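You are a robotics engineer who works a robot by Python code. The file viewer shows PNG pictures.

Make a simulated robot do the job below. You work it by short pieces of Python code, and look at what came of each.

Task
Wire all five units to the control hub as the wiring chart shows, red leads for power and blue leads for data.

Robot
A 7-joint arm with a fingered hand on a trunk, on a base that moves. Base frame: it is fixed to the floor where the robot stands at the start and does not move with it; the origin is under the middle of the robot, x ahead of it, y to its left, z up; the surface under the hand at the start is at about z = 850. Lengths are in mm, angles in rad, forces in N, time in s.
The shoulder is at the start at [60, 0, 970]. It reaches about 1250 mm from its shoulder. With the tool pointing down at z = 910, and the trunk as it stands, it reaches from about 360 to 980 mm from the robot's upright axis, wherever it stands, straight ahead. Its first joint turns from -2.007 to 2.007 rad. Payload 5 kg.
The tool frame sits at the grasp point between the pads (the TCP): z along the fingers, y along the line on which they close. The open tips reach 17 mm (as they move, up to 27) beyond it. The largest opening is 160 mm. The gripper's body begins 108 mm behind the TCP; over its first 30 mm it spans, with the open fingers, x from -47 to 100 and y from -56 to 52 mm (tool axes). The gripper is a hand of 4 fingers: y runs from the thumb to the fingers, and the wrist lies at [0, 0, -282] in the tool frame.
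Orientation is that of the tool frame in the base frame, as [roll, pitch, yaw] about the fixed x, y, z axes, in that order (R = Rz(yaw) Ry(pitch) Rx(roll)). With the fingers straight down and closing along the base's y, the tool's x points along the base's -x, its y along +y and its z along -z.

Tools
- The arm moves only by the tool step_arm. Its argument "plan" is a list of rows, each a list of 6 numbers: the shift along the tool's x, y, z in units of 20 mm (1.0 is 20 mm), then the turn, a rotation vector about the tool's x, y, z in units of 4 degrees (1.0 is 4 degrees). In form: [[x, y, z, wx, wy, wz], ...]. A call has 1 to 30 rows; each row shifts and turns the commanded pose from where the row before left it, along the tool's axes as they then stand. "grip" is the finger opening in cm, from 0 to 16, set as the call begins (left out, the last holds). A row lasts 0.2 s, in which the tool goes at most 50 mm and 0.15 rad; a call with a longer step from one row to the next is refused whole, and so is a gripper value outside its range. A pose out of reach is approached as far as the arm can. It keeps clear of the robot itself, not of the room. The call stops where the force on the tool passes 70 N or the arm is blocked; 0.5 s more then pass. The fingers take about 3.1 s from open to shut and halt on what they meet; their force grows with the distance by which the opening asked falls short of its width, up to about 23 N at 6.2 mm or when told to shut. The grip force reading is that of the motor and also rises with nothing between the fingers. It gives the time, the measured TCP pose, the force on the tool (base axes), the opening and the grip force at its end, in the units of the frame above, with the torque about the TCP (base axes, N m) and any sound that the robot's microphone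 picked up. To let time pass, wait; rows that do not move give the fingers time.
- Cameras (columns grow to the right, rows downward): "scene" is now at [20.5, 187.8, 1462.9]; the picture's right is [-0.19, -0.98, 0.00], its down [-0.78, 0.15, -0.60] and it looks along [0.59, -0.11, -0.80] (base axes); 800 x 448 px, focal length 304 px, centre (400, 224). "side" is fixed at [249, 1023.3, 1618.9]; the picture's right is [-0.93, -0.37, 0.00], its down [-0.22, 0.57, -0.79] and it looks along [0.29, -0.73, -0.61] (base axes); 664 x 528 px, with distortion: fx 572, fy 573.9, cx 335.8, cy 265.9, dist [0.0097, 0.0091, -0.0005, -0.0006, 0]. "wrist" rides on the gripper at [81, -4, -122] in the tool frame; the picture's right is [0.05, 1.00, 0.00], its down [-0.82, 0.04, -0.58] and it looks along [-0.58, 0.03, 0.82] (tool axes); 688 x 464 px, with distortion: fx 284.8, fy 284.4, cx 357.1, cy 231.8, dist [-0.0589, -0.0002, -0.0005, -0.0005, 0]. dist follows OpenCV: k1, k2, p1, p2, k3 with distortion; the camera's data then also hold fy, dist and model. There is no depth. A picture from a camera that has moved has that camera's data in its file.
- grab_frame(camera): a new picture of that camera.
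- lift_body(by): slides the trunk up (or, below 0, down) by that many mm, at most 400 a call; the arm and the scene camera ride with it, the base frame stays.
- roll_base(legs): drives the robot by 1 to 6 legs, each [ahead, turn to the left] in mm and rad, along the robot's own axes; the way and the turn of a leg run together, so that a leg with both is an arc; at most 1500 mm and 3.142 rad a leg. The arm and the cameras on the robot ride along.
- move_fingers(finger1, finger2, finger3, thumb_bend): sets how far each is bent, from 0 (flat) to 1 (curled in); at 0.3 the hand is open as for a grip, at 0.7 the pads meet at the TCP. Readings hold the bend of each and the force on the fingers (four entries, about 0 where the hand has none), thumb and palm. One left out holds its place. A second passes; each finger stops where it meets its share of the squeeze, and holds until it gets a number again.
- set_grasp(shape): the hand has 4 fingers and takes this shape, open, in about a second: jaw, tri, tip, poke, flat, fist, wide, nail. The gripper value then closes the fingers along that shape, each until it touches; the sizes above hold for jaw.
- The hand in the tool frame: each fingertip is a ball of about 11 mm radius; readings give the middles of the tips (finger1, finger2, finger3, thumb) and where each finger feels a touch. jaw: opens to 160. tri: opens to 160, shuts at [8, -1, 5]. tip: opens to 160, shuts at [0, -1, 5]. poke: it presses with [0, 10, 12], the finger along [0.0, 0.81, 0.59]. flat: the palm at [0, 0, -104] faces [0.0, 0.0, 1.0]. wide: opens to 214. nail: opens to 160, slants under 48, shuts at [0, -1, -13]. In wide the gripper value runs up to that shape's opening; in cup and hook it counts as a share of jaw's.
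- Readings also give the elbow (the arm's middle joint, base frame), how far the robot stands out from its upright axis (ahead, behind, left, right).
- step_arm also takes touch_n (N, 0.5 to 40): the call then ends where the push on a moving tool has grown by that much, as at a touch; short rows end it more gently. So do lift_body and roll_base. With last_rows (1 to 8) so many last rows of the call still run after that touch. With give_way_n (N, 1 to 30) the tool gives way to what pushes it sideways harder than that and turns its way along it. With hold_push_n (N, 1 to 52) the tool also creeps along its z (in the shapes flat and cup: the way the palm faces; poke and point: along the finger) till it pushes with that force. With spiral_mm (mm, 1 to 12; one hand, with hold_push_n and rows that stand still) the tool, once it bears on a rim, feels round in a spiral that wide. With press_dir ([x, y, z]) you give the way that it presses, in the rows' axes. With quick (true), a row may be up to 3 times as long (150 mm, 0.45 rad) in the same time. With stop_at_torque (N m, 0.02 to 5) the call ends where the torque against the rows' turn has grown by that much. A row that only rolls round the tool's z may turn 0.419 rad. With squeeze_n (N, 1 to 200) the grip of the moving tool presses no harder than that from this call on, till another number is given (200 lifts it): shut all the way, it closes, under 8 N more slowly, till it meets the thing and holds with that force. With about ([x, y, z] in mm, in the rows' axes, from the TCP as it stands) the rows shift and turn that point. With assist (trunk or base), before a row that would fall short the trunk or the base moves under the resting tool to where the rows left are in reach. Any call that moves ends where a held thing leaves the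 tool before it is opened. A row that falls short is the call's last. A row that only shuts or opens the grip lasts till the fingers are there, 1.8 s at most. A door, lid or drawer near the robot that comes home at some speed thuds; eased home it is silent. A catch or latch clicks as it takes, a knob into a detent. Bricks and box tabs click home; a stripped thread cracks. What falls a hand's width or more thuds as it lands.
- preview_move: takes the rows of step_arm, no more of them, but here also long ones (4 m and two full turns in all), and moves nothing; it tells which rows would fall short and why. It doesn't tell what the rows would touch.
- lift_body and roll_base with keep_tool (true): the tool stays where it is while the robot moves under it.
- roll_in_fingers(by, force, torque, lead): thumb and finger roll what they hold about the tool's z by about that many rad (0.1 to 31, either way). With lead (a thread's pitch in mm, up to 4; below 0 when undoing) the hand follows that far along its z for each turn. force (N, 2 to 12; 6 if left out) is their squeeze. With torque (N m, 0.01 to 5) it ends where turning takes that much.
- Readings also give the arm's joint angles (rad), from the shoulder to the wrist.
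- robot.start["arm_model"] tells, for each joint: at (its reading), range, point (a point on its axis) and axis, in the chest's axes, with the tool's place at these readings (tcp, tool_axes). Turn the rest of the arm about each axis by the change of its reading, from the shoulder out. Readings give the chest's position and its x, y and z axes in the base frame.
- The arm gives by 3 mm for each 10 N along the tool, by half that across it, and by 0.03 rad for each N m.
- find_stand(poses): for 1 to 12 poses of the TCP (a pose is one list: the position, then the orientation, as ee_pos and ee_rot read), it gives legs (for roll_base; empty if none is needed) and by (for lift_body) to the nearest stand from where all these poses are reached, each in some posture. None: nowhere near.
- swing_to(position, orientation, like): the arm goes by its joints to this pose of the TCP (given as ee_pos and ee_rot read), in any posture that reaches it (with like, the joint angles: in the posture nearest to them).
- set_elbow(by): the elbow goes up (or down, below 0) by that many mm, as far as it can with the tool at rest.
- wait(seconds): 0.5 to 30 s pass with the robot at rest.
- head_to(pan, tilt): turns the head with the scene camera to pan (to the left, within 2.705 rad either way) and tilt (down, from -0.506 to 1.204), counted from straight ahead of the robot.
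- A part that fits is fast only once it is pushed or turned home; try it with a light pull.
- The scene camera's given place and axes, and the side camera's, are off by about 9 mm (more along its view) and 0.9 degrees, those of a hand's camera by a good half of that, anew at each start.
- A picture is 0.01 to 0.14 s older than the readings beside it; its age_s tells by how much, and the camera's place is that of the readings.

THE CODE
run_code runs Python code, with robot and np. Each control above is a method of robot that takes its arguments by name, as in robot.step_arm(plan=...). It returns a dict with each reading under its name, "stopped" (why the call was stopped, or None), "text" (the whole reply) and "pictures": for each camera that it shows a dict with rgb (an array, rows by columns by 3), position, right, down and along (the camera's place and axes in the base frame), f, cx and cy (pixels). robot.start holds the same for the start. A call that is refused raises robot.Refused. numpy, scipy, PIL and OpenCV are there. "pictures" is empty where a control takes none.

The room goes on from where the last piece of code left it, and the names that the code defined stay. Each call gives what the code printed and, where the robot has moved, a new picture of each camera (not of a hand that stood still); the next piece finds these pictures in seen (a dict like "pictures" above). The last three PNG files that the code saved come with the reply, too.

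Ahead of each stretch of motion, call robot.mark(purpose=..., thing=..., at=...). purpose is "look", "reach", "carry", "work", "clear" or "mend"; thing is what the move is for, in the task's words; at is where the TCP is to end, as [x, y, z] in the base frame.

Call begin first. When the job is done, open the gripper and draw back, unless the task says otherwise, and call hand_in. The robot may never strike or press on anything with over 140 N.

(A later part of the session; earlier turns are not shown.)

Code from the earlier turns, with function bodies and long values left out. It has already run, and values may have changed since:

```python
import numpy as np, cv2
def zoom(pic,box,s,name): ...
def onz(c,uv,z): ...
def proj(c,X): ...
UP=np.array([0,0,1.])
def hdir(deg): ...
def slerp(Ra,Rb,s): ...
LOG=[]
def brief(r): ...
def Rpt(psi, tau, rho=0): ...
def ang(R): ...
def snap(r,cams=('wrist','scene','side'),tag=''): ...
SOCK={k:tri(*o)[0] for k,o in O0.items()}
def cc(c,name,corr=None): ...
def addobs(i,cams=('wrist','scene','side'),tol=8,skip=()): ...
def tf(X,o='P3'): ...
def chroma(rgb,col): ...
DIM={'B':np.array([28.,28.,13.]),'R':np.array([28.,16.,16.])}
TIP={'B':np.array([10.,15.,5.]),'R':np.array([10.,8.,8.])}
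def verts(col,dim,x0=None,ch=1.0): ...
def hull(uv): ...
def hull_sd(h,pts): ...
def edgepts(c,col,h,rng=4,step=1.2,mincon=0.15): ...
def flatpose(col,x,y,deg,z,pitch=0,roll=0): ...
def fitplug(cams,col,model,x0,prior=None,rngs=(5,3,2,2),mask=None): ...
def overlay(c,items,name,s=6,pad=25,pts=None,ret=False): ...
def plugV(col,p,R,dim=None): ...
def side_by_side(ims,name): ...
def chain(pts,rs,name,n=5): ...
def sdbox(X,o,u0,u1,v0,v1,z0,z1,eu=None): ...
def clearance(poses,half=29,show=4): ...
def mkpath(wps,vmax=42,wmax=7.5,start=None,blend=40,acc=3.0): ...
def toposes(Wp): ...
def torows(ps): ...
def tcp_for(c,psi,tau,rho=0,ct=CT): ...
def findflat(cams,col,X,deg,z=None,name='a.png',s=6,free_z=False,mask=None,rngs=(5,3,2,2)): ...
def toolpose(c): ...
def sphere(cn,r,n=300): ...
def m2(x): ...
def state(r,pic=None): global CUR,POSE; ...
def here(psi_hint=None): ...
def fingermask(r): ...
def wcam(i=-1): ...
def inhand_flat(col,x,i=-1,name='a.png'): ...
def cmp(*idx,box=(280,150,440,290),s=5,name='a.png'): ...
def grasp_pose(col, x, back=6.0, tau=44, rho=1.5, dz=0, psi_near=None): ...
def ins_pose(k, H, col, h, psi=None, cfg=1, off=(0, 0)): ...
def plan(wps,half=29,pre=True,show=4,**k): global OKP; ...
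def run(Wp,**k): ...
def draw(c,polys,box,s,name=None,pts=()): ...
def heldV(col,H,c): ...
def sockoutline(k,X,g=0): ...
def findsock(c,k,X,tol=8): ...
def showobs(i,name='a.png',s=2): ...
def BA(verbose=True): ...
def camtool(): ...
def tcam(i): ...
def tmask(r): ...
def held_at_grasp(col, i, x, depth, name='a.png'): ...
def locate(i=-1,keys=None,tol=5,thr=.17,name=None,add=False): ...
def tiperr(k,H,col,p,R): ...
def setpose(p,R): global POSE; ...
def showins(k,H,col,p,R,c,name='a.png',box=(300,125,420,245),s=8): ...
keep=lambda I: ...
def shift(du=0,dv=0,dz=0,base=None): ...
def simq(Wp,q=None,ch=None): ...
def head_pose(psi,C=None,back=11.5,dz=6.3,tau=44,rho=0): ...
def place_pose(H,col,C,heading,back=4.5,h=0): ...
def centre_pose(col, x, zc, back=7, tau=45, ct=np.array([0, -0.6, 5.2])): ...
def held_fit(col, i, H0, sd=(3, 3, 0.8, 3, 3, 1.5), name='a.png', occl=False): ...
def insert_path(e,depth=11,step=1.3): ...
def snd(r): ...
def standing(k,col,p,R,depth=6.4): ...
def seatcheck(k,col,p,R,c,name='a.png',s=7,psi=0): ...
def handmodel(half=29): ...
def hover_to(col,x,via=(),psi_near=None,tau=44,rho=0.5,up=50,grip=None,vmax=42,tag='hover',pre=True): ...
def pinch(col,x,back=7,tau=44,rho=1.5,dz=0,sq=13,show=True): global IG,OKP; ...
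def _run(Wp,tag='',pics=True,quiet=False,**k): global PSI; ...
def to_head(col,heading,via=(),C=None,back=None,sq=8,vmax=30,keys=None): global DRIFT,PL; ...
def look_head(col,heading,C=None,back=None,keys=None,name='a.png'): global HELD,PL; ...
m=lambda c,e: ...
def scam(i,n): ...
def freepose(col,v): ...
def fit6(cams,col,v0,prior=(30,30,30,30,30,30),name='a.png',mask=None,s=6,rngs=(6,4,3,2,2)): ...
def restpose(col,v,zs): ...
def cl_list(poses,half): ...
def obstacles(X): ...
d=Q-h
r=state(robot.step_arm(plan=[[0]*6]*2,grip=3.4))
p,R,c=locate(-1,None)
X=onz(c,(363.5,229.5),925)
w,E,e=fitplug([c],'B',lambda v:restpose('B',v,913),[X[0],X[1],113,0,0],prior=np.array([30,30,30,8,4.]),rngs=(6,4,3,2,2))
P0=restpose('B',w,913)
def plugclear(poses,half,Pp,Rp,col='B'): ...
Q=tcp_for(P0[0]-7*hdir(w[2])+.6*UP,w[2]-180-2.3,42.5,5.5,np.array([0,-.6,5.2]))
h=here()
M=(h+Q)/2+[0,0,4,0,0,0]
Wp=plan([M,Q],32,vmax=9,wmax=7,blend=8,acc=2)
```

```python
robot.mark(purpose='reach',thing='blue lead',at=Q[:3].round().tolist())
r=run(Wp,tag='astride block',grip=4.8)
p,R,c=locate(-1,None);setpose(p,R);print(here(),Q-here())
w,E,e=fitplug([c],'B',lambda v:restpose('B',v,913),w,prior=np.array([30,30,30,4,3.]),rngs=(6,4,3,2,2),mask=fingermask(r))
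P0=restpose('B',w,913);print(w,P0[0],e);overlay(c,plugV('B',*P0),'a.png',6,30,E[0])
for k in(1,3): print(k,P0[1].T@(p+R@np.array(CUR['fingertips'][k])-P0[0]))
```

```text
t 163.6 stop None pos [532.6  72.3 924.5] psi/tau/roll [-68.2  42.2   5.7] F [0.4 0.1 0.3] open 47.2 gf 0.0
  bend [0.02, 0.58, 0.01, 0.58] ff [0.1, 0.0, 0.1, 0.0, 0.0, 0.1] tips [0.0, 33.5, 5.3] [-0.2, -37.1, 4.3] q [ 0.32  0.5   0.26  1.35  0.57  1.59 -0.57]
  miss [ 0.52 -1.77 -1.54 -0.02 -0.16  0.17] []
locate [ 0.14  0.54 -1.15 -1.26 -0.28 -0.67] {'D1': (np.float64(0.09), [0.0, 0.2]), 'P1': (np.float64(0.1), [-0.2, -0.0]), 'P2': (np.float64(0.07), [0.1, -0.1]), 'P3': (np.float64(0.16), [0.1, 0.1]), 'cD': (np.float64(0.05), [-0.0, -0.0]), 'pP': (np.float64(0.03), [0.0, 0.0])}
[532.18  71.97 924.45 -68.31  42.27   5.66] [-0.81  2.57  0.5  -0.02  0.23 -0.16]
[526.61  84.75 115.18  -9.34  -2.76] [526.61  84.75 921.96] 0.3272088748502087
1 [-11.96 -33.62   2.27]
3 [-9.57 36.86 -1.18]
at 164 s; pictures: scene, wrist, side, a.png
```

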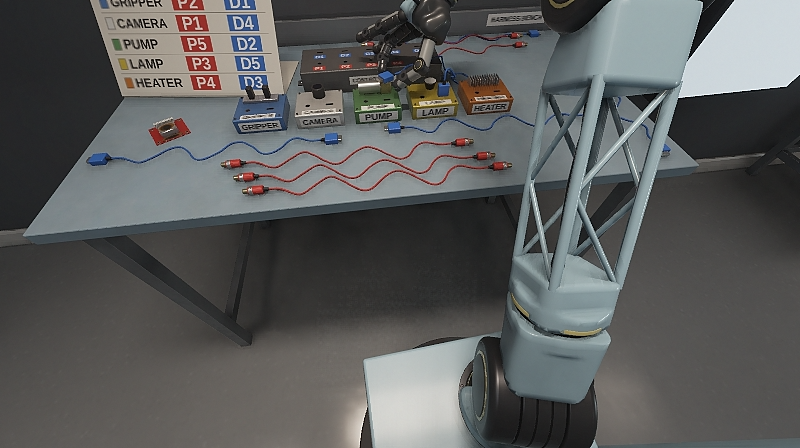

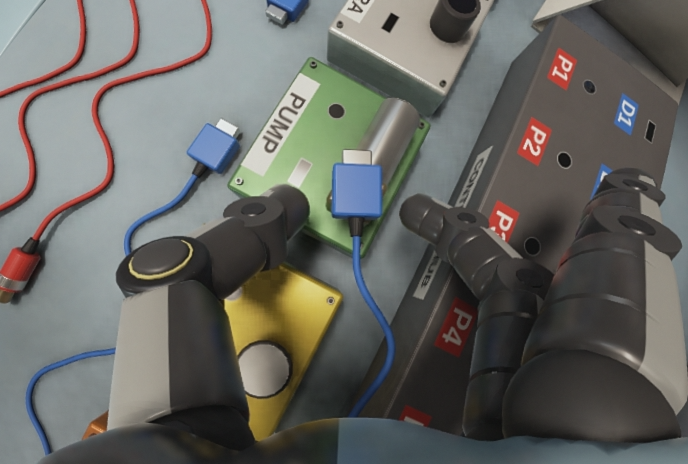

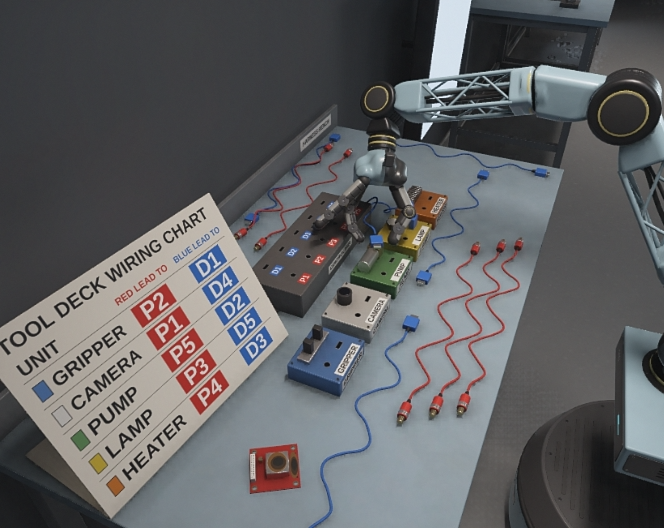

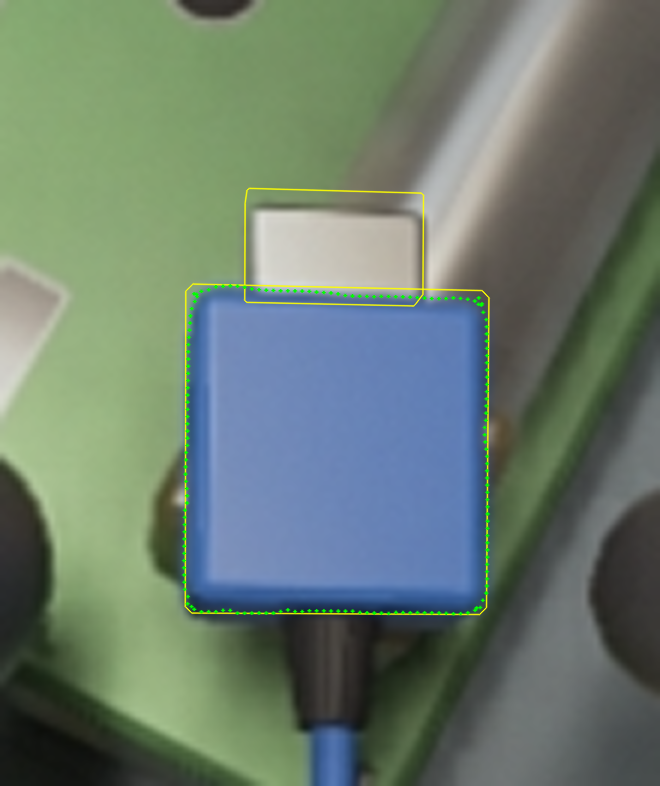

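```python
P0=freepose('B',[527.0,84.15,920.3,114.2,2,-1.5])
for k in(1,3): print(k,P0[1].T@(p+R@np.array(CUR['fingertips'][k])-P0[0]))
h=here();OKP=True
Wp=np.array([h,h+np.r_[1.5*hdir(114)+.5*UP,0,0,0],h+np.r_[1.5*hdir(114)+.5*UP,0,0,0]])
r=run(Wp,pics=False,grip=0,squeeze_n=200);print(r.get('touch'))
snap(r,cams=('wrist',),tag='full pinch');cmp(-2,-1,box=(290,130,430,270),s=5)
```

```text
1 [-11.27 -33.65   2.28]
3 [-8.79 36.78 -2.16]
t 164.5 stop None pos [529.8  75.2 925. ] psi/tau/roll [-68.6  42.4   5.8] F [ 0.3 -0.3  0.6] open 28.6 gf 0.0
  bend [0.03, 0.63, 0.01, 0.63] ff [0.0, 0.0, 0.0, 0.1, 0.0, 0.1] tips [0.1, 24.0, 6.5] [-0.3, -28.3, 3.4] q [ 0.32  0.5   0.26  1.35  0.57  1.59 -0.56]
  miss [-1.33  1.23  0.97 -0.05  0.04  0.1 ] []
None
at 165 s; pictures: scene, wrist, side, a.png
```

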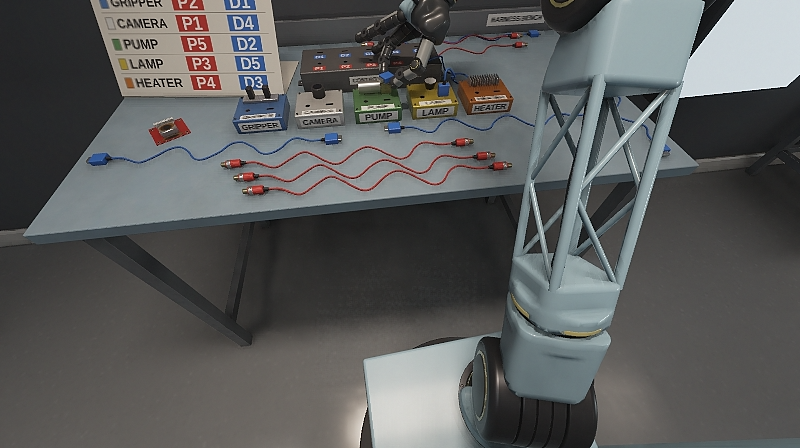

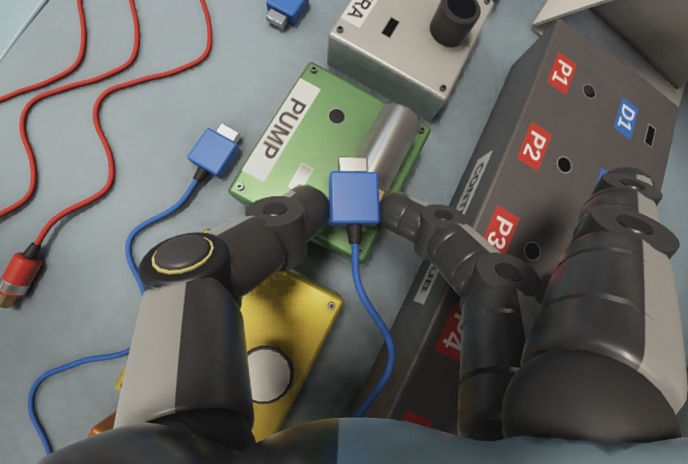

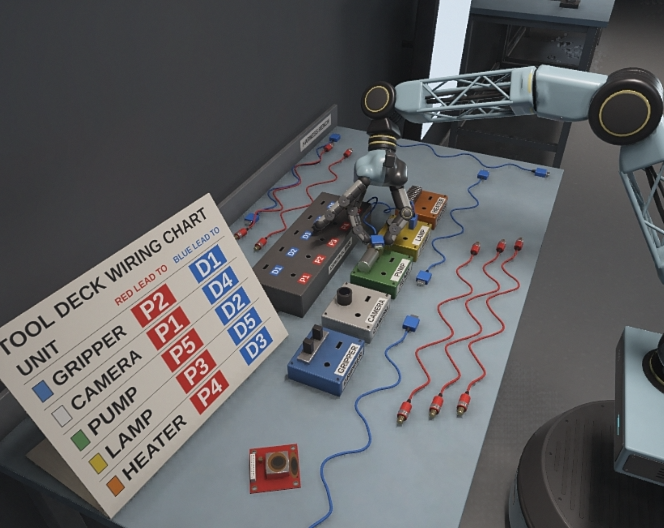

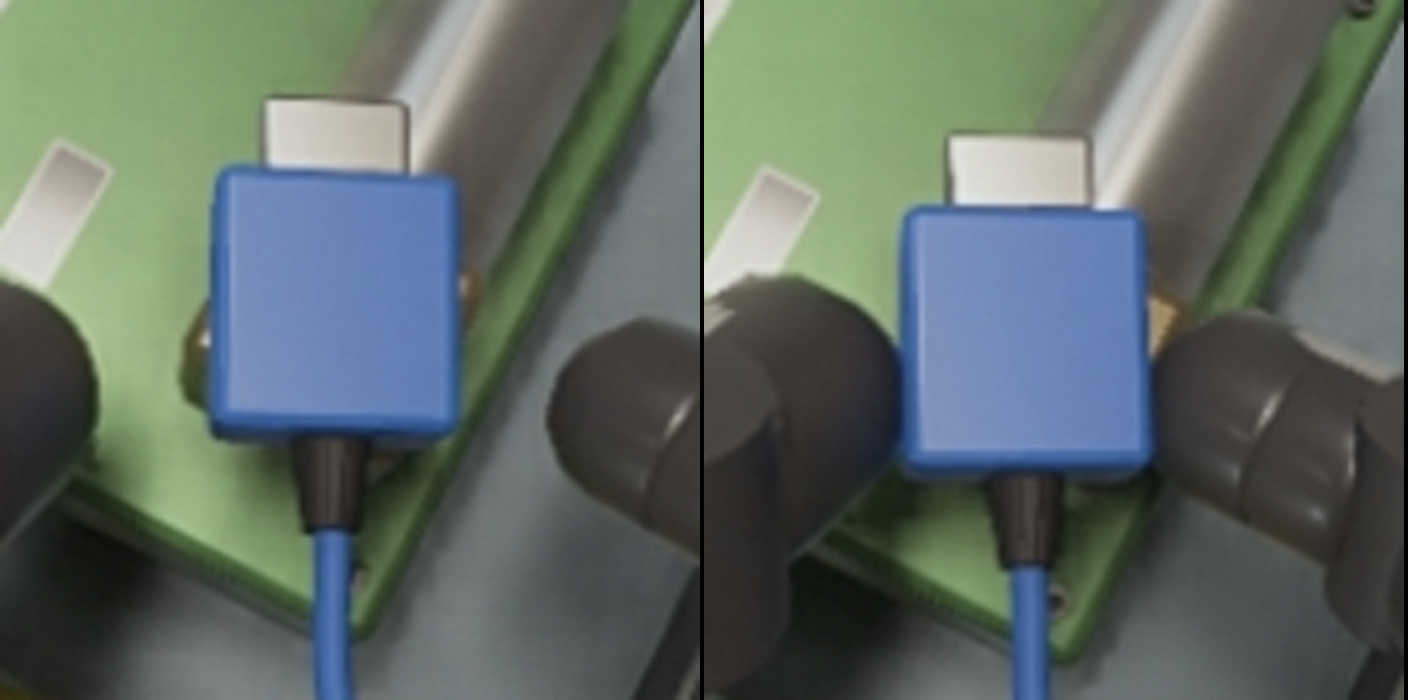

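```python
r=state(robot.step_arm(plan=[[0]*6]*2));brief(r);print(r.get('touch'))
r=state(robot.move_fingers(finger1=0,finger3=0));brief(r);print(r.get('touch'))
snap(r,cams=('wrist',),tag='full pinch')
p,R,c=locate(-1,None);setpose(p,R);print(here())
X=P0[0]
v=fit6([c],'B',[X[0],X[1],920.3,115,2,-1.5],prior=(30,30,.4,30,3,3),name='a.png',mask=fingermask(r),rngs=(4,3,2,2))
Pp,Rp,_=freepose('B',v)
for k in(1,3): print(k,Rp.T@(p+R@np.array(CUR['fingertips'][k])-Pp))
HELD=(R.T@(Pp-p),R.T@Rp);print(HELD)
```

```text
t 165.7 stop None pos [530.4  75.3 925.6] psi/tau/roll [-68.3  42.3   5.8] F [-0.1  -0.64  0.42] open 22.4 gf 22.4
  bend [0.15, 0.66, 0.14, 0.64] ff [0.0, 19.9, 2.0, 0.0, 20.3, 0.1] tips [0.0, 18.8, 5.6] [0.5, -22.9, 3.5] q [ 0.32  0.49  0.26  1.35  0.57  1.59 -0.56]
[None, [0.2, 11.4, 5.3], [-35.7, 110.2, 2.8], [-0.1, -14.4, 3.8]]
t 166.6 stop None pos [529.   74.9 924.2] psi/tau/roll [-68.5  42.3   5.7] F [ 0.22 -0.28  1.  ] open 123.3 gf 20.7
  bend [0.12, 0.66, 0.0, 0.64] ff [0.0, 20.2, 0.1, 0.0, 20.3, 0.0] tips [0.0, 18.8, 5.6] [0.5, -22.9, 3.5] q [ 0.32  0.5   0.26  1.35  0.57  1.59 -0.56]
[None, [0.1, 12.8, 4.8], None, [-0.1, -14.1, 4.3]]
locate [ 0.92  0.26 -1.14  0.57  1.17  2.44] {'D1': (np.float64(0.09), [0.0, 0.1]), 'P1': (np.float64(0.12), [-0.0, -0.1]), 'P2': (np.float64(0.14), [0.0, -0.0]), 'cD': (np.float64(0.05), [-0.0, -0.0]), 'pP': (np.float64(0.03), [0.0, 0.0])}
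[530.67  74.58 925.3  -68.41  42.35   5.63]
plug6 [525.81  83.56 918.   115.05  -4.32   1.01] err 0.08 [100]
1 [ -7.18 -19.81   5.94]
3 [-5.88 21.81  2.89]
(array([ 2.67, -1.93, 12.11]), array([[ 0.79,  0.03,  0.61],
       [-0.05, -0.99,  0.12],
       [ 0.61, -0.13, -0.78]]))
at 167 s; pictures: scene, wrist, side, a.png
```

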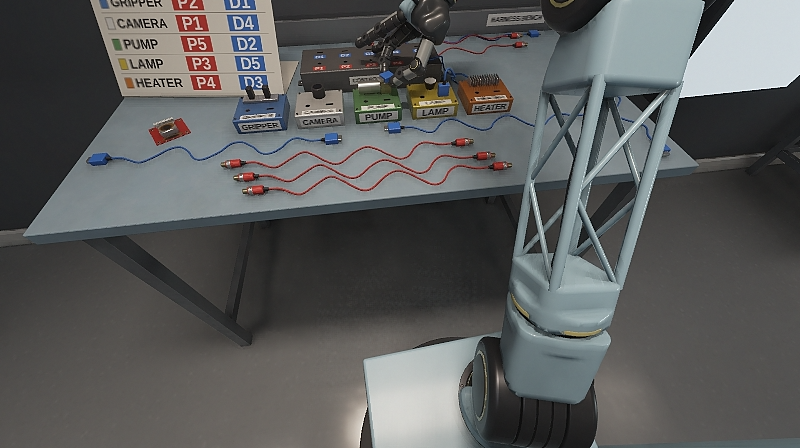

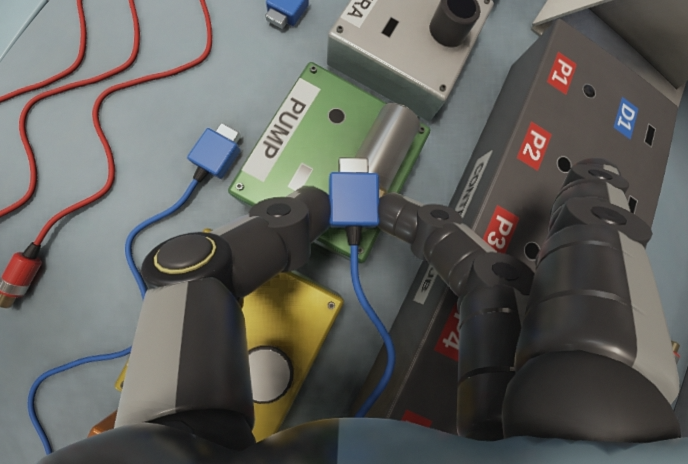

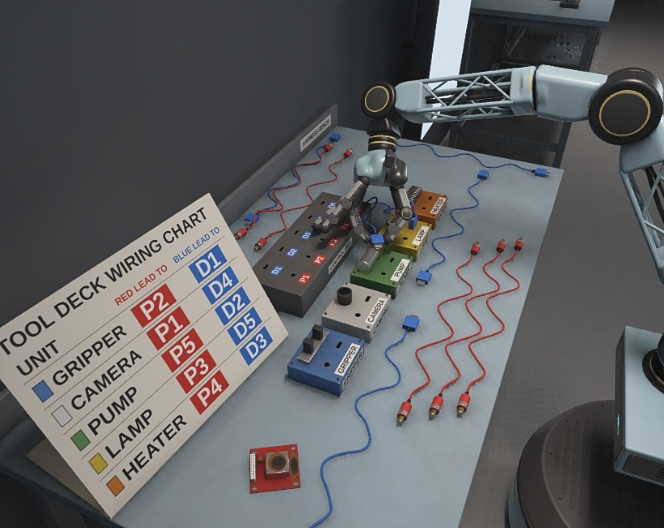

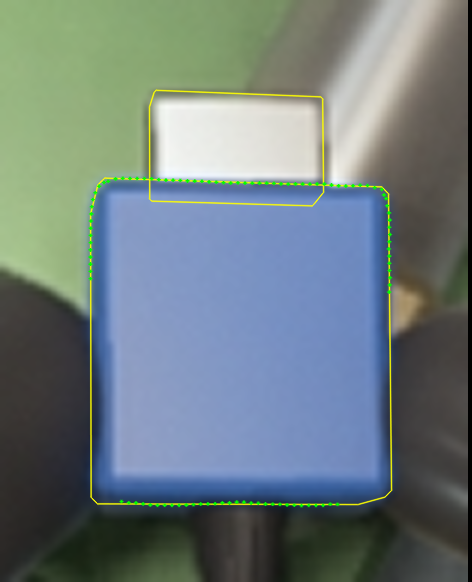

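```python
def norear(model_pose,col,fm):
    Pp,Rp=model_pose
    def m(c,e):
        ok=fm(c,e)
        if len(e)==0: return ok
        a=proj(c,Pp);b=proj(c,Pp-Rp[:,0]*DIM[col][0]/2);d=(b-a);L=np.linalg.norm(d)
        return ok&(((e-a)@d)/L<L*.72)
    return m
def held_on(col,c,p,R,X,hdg,zs,pitch=0,name='a.png',r=None):
    z=zs+DIM[col][2]/2*np.cos(np.radians(pitch))+DIM[col][0]/2*abs(np.sin(np.radians(pitch)))
    m=lambda v:freepose(col,[v[0],v[1],z,v[2],pitch,v[3]])
    mk=norear(m([X[0],X[1],hdg,0])[:2],col,fingermask(r or CUR))
    v,E,e=fitplug([c],col,m,[X[0],X[1],hdg,0],prior=np.array([30,30,30,20 if col=='B' else .1]),mask=mk,rngs=(4,3,2,2))
    Pp,Rp,_=m(v);print('on support',v,'err %.2f'%e,len(E[0]))
    if name: overlay(c,plugV(col,Pp,Rp),name,6,14,E[0])
    print('  tips in plug frame',[np.round(Rp.T@(p+R@np.array((r or CUR)['fingertips'][k])-Pp),1) for k in(1,3)])
    return R.T@(Pp-p),R.T@Rp
HELD=held_on('B',c,p,R,(526,83.7),115,912.9,pitch=1.5);print(HELD)
I=ins_pose('D5',HELD,'B',12);print(I)
I0=ins_pose('D5',HELD,'B',-9.5);print(cl_list(toposes([I0]),22)[:5])
```

```text
on support [525.97  82.89 114.92   0.34] err 0.06 69
  tips in plug frame [array([ -6.9, -20. ,   3.4]), array([-5.5, 21.6,  1. ])]
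(array([ 3.23, -1.87, 10.5 ]), array([[ 0.72,  0.03,  0.69],
       [-0.06, -0.99,  0.1 ],
       [ 0.69, -0.12, -0.72]]))
[689.79 -29.01 955.9    2.57 -46.48   3.46]
[(np.float64(3.7), 'hub', 'nail'), (np.float64(36.6), 'head', 'cam'), (np.float64(50.6), 'unit l', 'cam'), (np.float64(53.3), 'plug lD', 'cam'), (np.float64(64.2), 'table', 'nail')]
at 167 s; pictures: a.png
```

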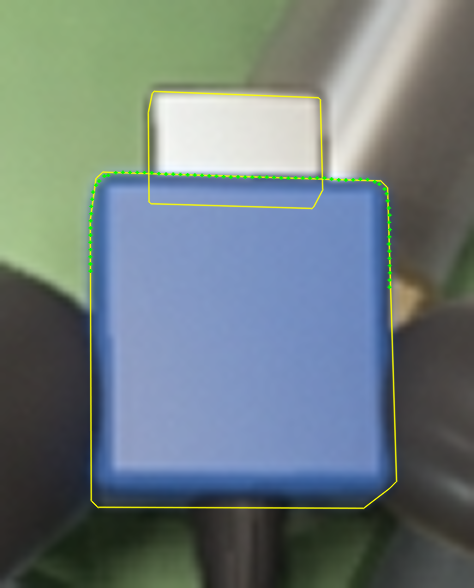

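```python
h=here()
Wp=plan([h+[3,-3,30,0,0,0],np.r_[640,-10,990,-20,-10,4],I+[0,0,22,0,0,0],I],22,vmax=30,wmax=8,blend=30,acc=3)
robot.mark(purpose='carry',thing='blue lead to hub socket D5',at=I[:3].round().tolist())
r=run(Wp,tag='hover D5');print(r.get('touch'))
p,R,c=locate(-1,None);setpose(p,R);print(here(),I-here())
e=tiperr('D5',HELD,'B',p,R);showins('D5',HELD,'B',p,R,c)
```

```text
clear: feat p/thumb -0.4@0, feat p/f2 1.6@0, hub/f3 5.0@0, feat p/nail 10.1@1
18 rows; every row is in reach
t 170.6 stop None pos [689.9 -27.5 954.4] psi/tau/roll [  2.7 -46.6   3.5] F [-0.2  0.5 -0.4] open 123.7 gf 19.5
  bend [0.11, 0.66, 0.0, 0.64] ff [0.0, 19.9, 0.0, 0.0, 19.9, 0.0] tips [0.0, 18.8, 5.6] [0.5, -22.9, 3.5] q [ 0.39  0.29  0.39  1.63  0.02  0.43 -1.67]
  miss [ 0.82  1.48 -1.71 -0.02 -0.   -0.02] []
[None, [-0.5, 11.7, 5.2], None, [0.1, -14.7, 4.0]]
locate [-0.25  1.11 -0.11 -2.94  1.63  2.17] {'D2': (np.float64(0.09), [0.1, 0.1]), 'D3': (np.float64(0.11), [-0.0, 0.0]), 'P3': (np.float64(0.08), [-0.0, -0.1])}
[690.73 -27.56 955.72   2.63 -46.65   3.59] [-0.95 -1.46  0.18 -0.06  0.17 -0.13]
tip rel. socket (u,v,h) [ 0.95  1.6  11.83] lean u,v [0.15 0.14] yaw 0.0
at 171 s; pictures: scene, wrist, side, a.png
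```

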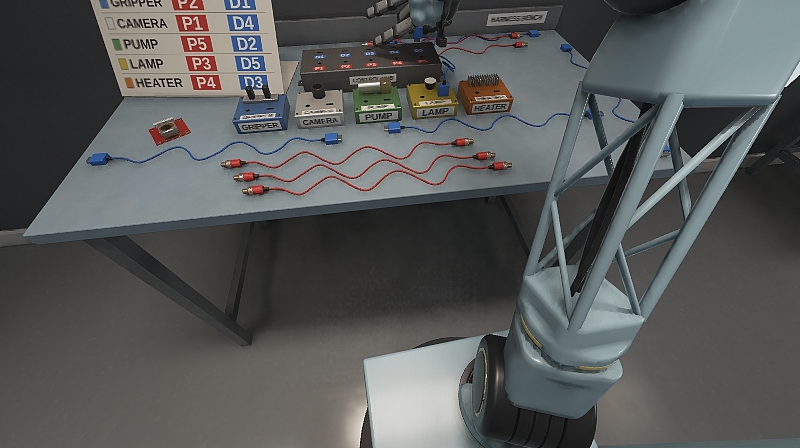

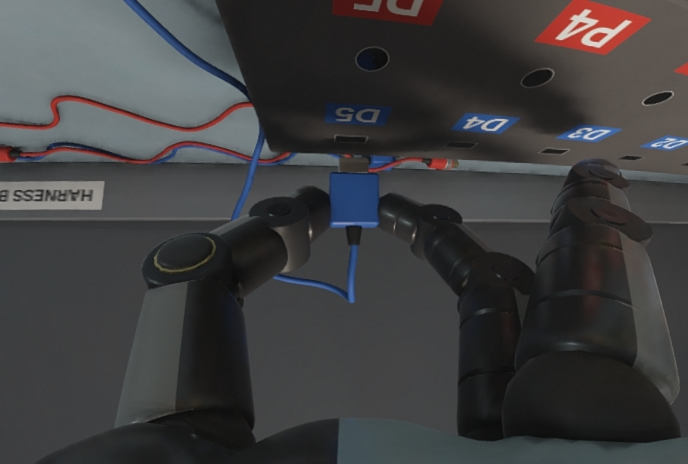

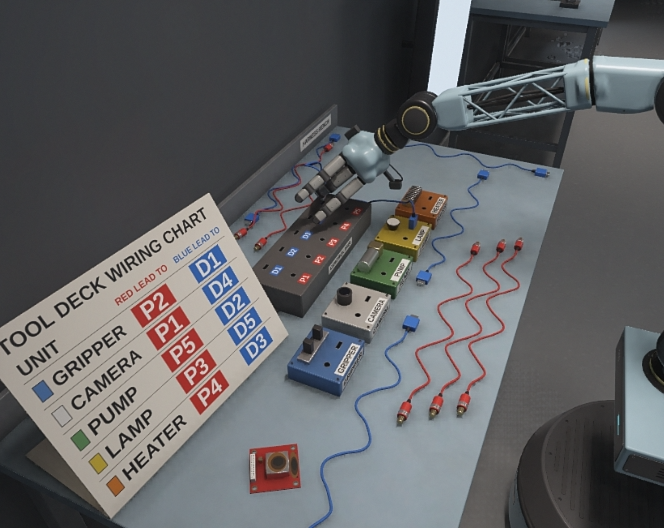

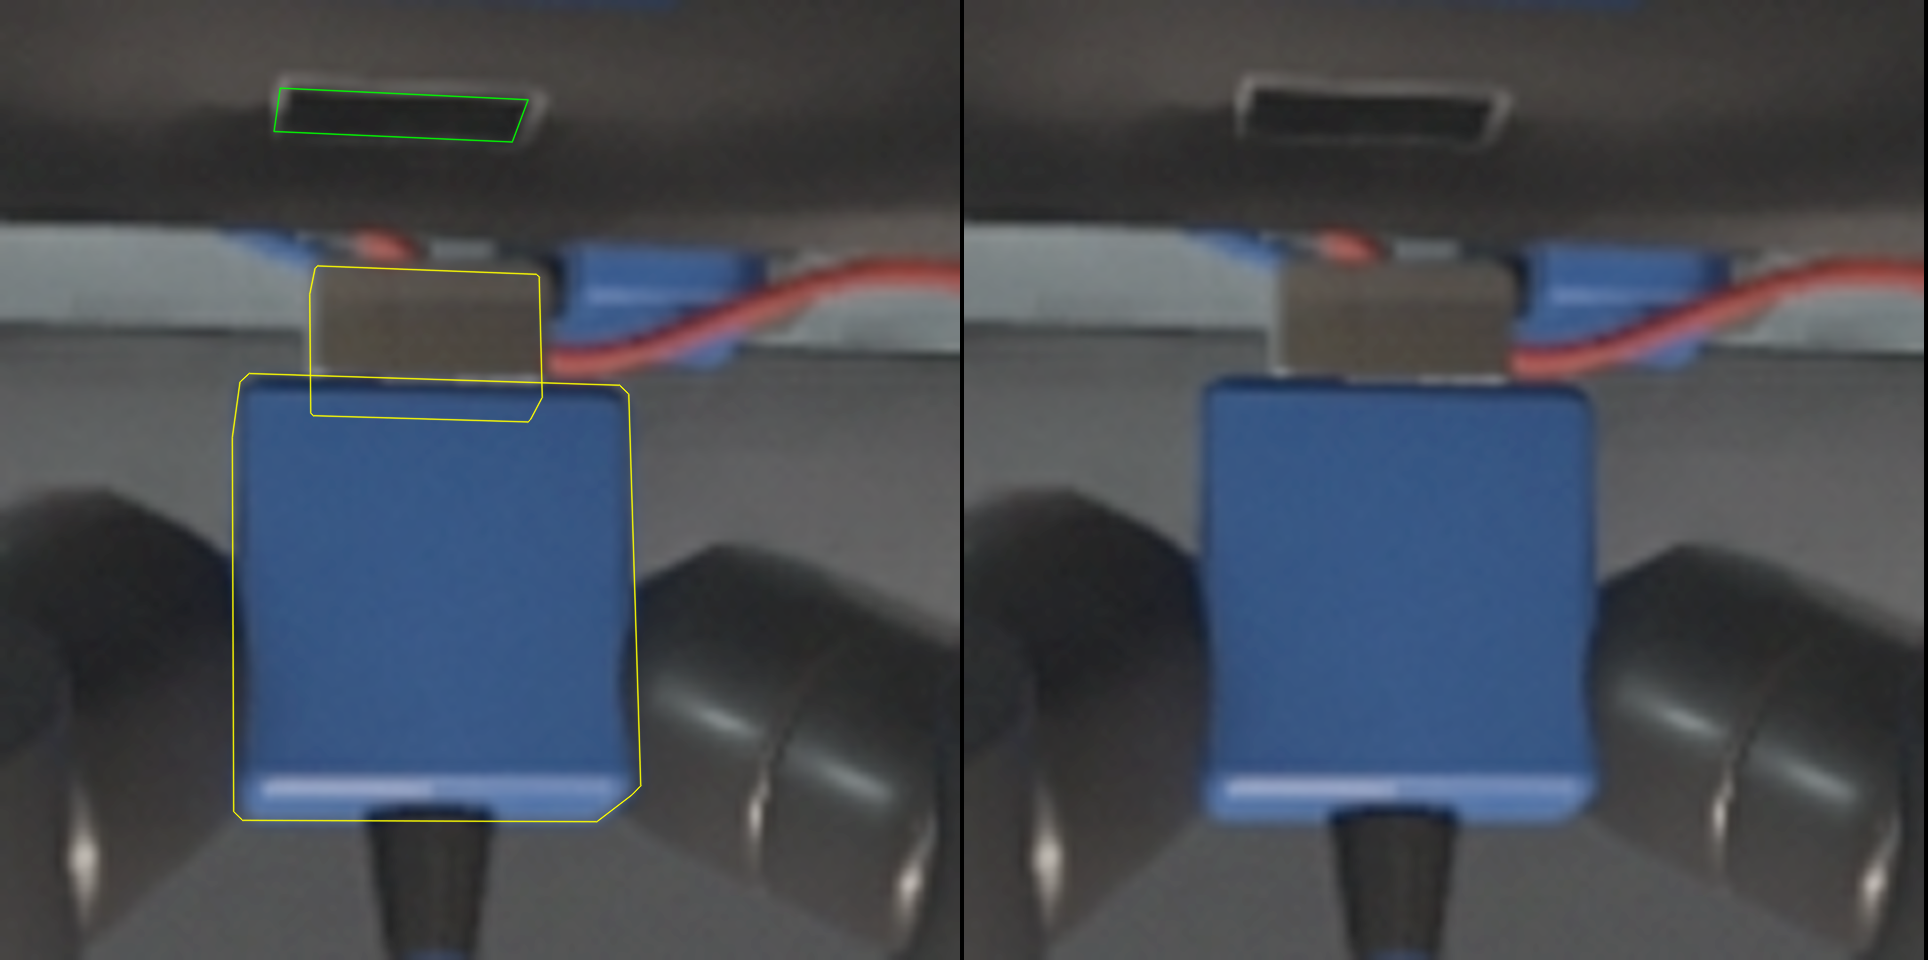

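```python
p,R,c=locate(-1,['D5','D4','D3','D2','P5','P4','P3'],thr=.6);print(p)
e=tiperr('D5',HELD,'B',p,R)
polys=[(proj(c,sockoutline(k,SOCK[k])),(0,255,0)) for k in('D5','D4','P5','P4','D3')]
draw(c,polys,(320,35,590,165),7,'a.png');
```

```text
locate [-0.4   1.17 -0.27 -2.9   1.56  2.22] {'D5': (np.float64(0.25), [-0.5, -0.2]), 'D4': (np.float64(0.2), [0.2, 0.3]), 'D3': (np.float64(0.11), [0.0, -0.0]), 'D2': (np.float64(0.09), [0.1, 0.1]), 'P4': (np.float64(0.17), [0.0, -0.1]), 'P3': (np.float64(0.08), [-0.1, -0.0])}
[690.6  -27.72 955.79]
tip rel. socket (u,v,h) [ 0.82  1.42 11.91] lean u,v [0.15 0.15] yaw 0.0
at 171 s; pictures: a.png
```

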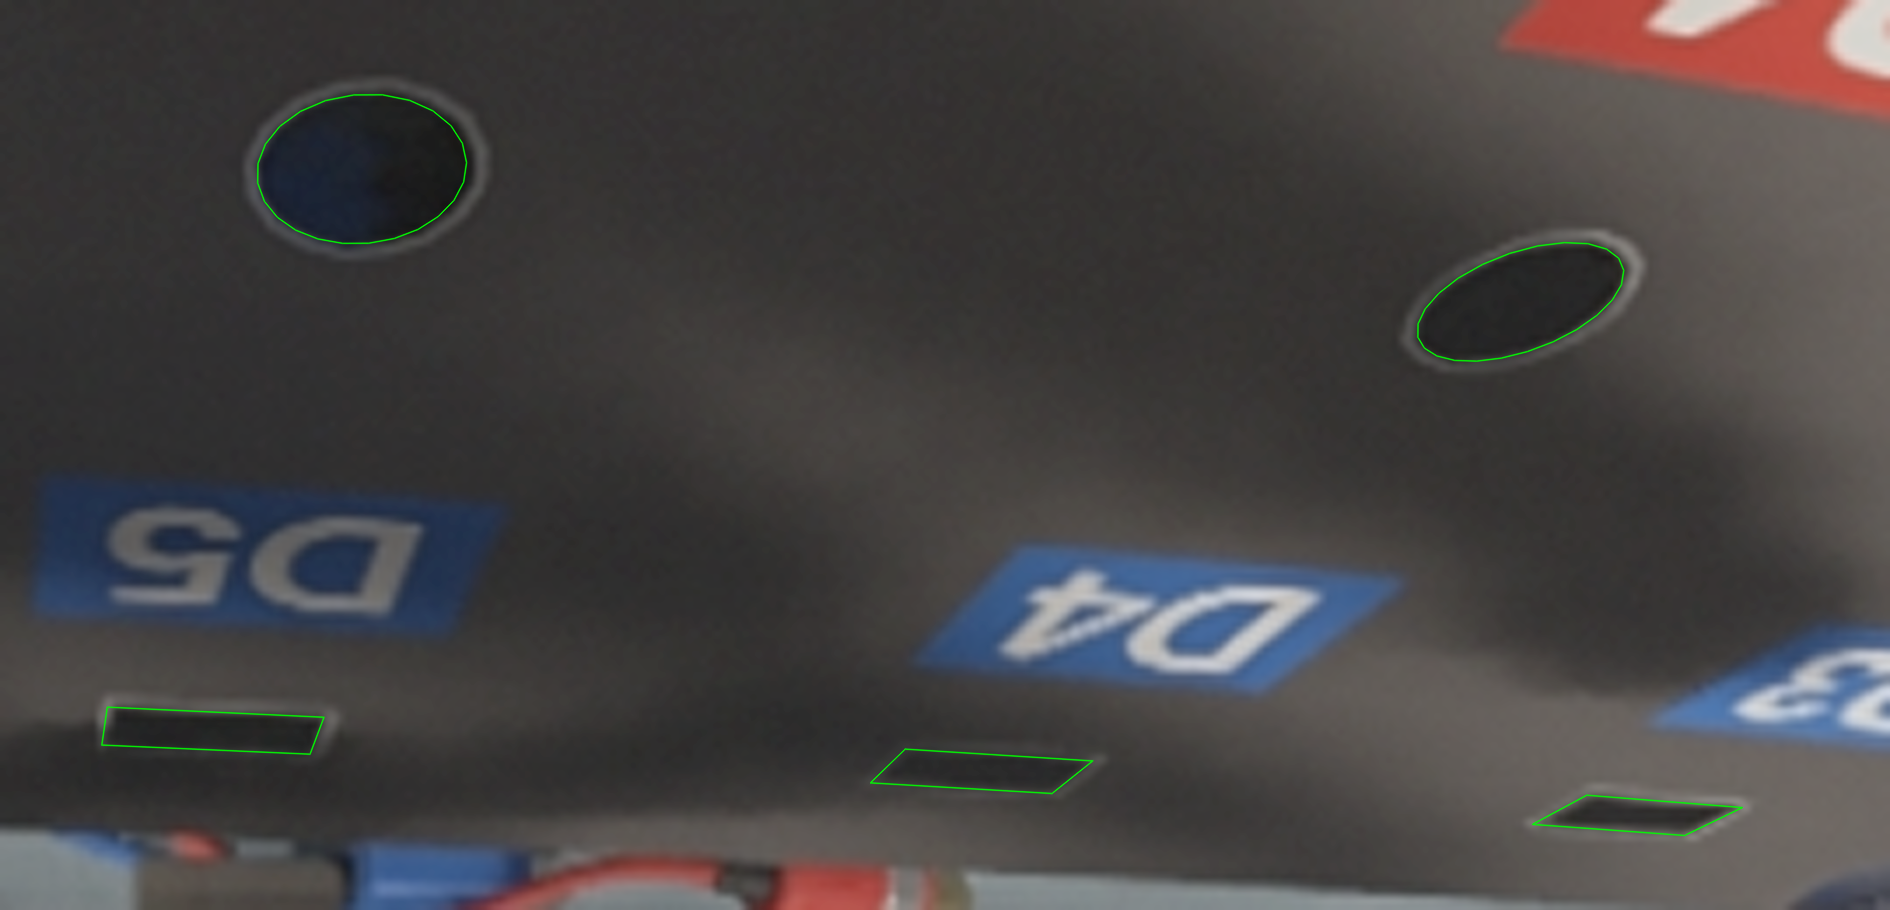

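```python
setpose(p,R);e=np.array([.8,1.2,11.9]);OKP=True
robot.mark(purpose='work',thing='blue lead into hub socket D5',at=I0[:3].round().tolist())
r=run(insert_path(e),tag='in D5',touch_n=4);print(r['text'][:300])
p,R,c=locate(-1,['D4','D3','D2','P5','P4','P3'],thr=.6);setpose(p,R)
e=tiperr('D5',HELD,'B',p,R);showins('D5',HELD,'B',p,R,c)
```

```text
t 172.6 stop stopped in row 8: the force on the tool changed by as much as was asked; the commanded pose now lies on the row's line, as far along as the tool got pos [689.1 -30.  941.5] psi/tau/roll [  2.5 -46.4   3.6] F [-0.6  0.   1.8] open 123.6 gf 21.0
  bend [0.11, 0.66, 0.0, 0.64] ff [0.0, 20.8, 0.0, 0.0, 20.7, 0.0] tips [0.0, 18.8, 5.6] [0.5, -22.9, 3.5] q [ 0.39  0.3   0.4   1.66  0.03  0.41 -1.68]
  miss [-1.85 -1.38  7.83 -0.06  0.19 -0.08] []
time_s: 172.6
ee_pos: [689.1, -30.0, 941.5]
ee_rot: [3.051, 0.807, 3.12]
force: [-0.6, 0.0, 1.8]
ft_torque: [-0.01, 0.0, -0.01]
opening: 123.6
grasp_force: 21.0
shape: fingers
bend: [0.11, 0.66, 0.0, 0.64]
finger forces: [0.0, 20.8, 0.0, 0.0, 20.7, 0.0]
fingertips: [[30.5, 112.5, -3.5], [0.0, 18.8, 
locate [ 0.04  1.24 -0.09 -1.21  0.49  0.73] {'D4': (np.float64(0.17), [-0.0, 0.1]), 'D2': (np.float64(0.23), [0.1, 0.1]), 'P3': (np.float64(0.09), [-0.0, -0.0])}
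tip rel. socket (u,v,h) [-1.69 -1.19 -0.76] lean u,v [0.03 0.1 ] yaw 0.0
at 173 s; pictures: scene, wrist, side, a.png
```

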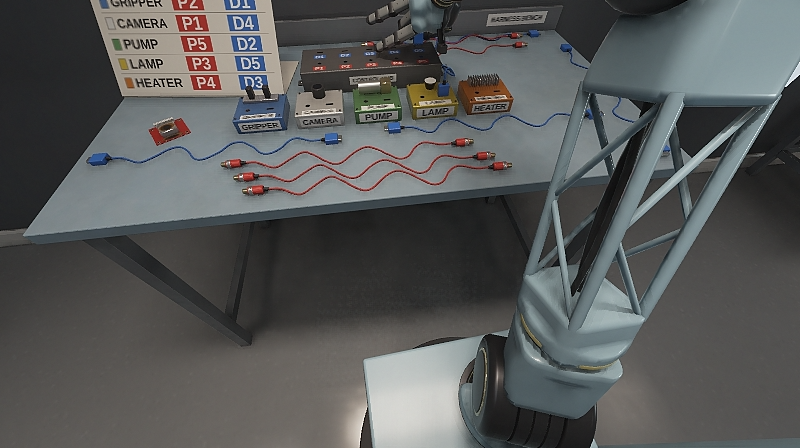

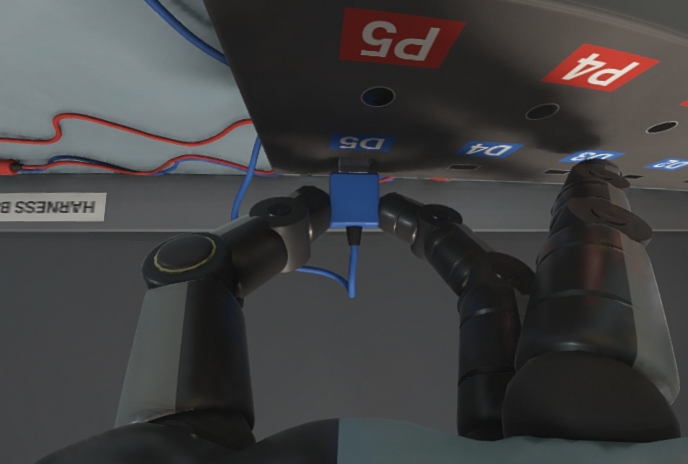

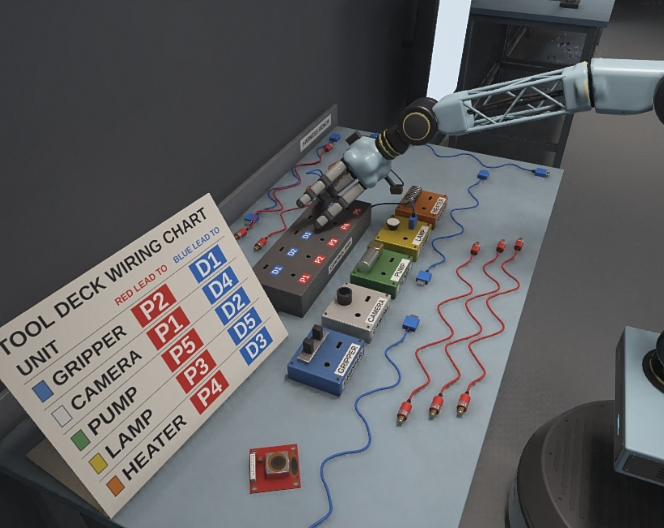

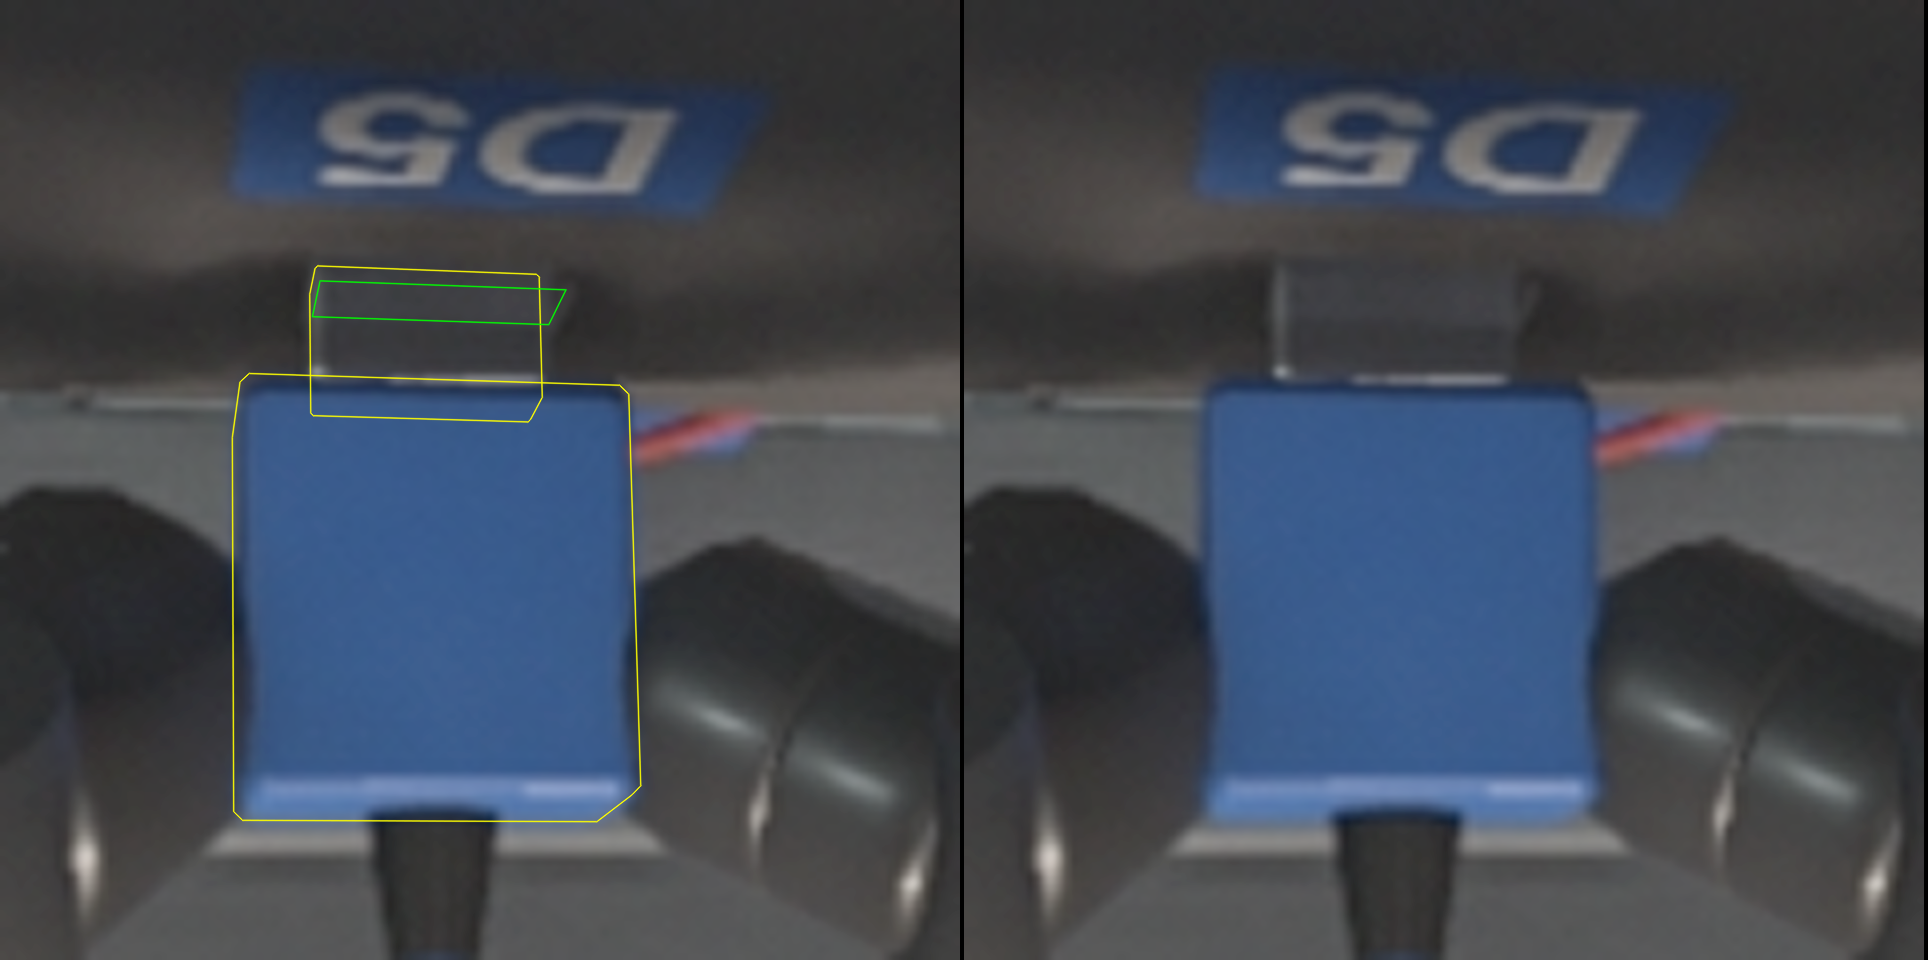

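```python
def downdir(): return (POSE[1].T@-UP).tolist()
Wp=np.array([shift(1.7*f,1.2*f,0) for f in(0,.3,.6,.85,1,1,1,1)]);OKP=True
r=run(Wp,tag='slide D5',hold_push_n=5,press_dir=downdir());print(r['text'][-400:])
p,R,c=locate(-1,['D4','D3','D2','P5','P4','P3'],thr=.6);setpose(p,R)
e=tiperr('D5',HELD,'B',p,R);showins('D5',HELD,'B',p,R,c)
```

```text
t 174.2 stop None pos [689.8 -28.7 942.9] psi/tau/roll [  2.5 -46.5   3.5] F [-0.85 -0.97  4.45] open 123.7 gf 21.1
  bend [0.11, 0.66, 0.0, 0.64] ff [0.0, 20.8, 0.0, 0.0, 21.8, 0.0] tips [0.0, 18.8, 5.6] [0.5, -22.9, 3.5] q [ 0.39  0.3   0.39  1.65  0.03  0.41 -1.67]
  miss [ 1.07 -1.31 -2.51 -0.1  -0.02 -0.09] []
 0.394, 1.653, 0.026, 0.407, -1.674]
elbow: [39.9, -56.0, 1256.3]
joints allow a turn about the tool's z of: [4.887, -0.349]
trunk travel left (down, up): [-146.0, 844.0]
robot x, y, heading: [-193.3, 1.3, -0.005]
stands out: [913.0, 310.0, 350.0, 350.0]
chest position: [-198.2, 1.2, 790.3]
chest axes: [[1.0, -0.0062, 0.0002], [0.0062, 1.0, 0.0], [-0.0002, 0.0, 1.0]]
head pan, tilt: [-0.19, 0.925]
locate [ 0.83  1.51 -0.54 -1.16  1.54  1.57] {'D4': (np.float64(0.19), [0.0, 0.0]), 'D2': (np.float64(0.2), [0.1, 0.2])}
tip rel. socket (u,v,h) [ 0.76 -0.25 -1.5 ] lean u,v [0.11 0.12] yaw -0.0
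at 174 s; pictures: scene, wrist, side, a.png
```

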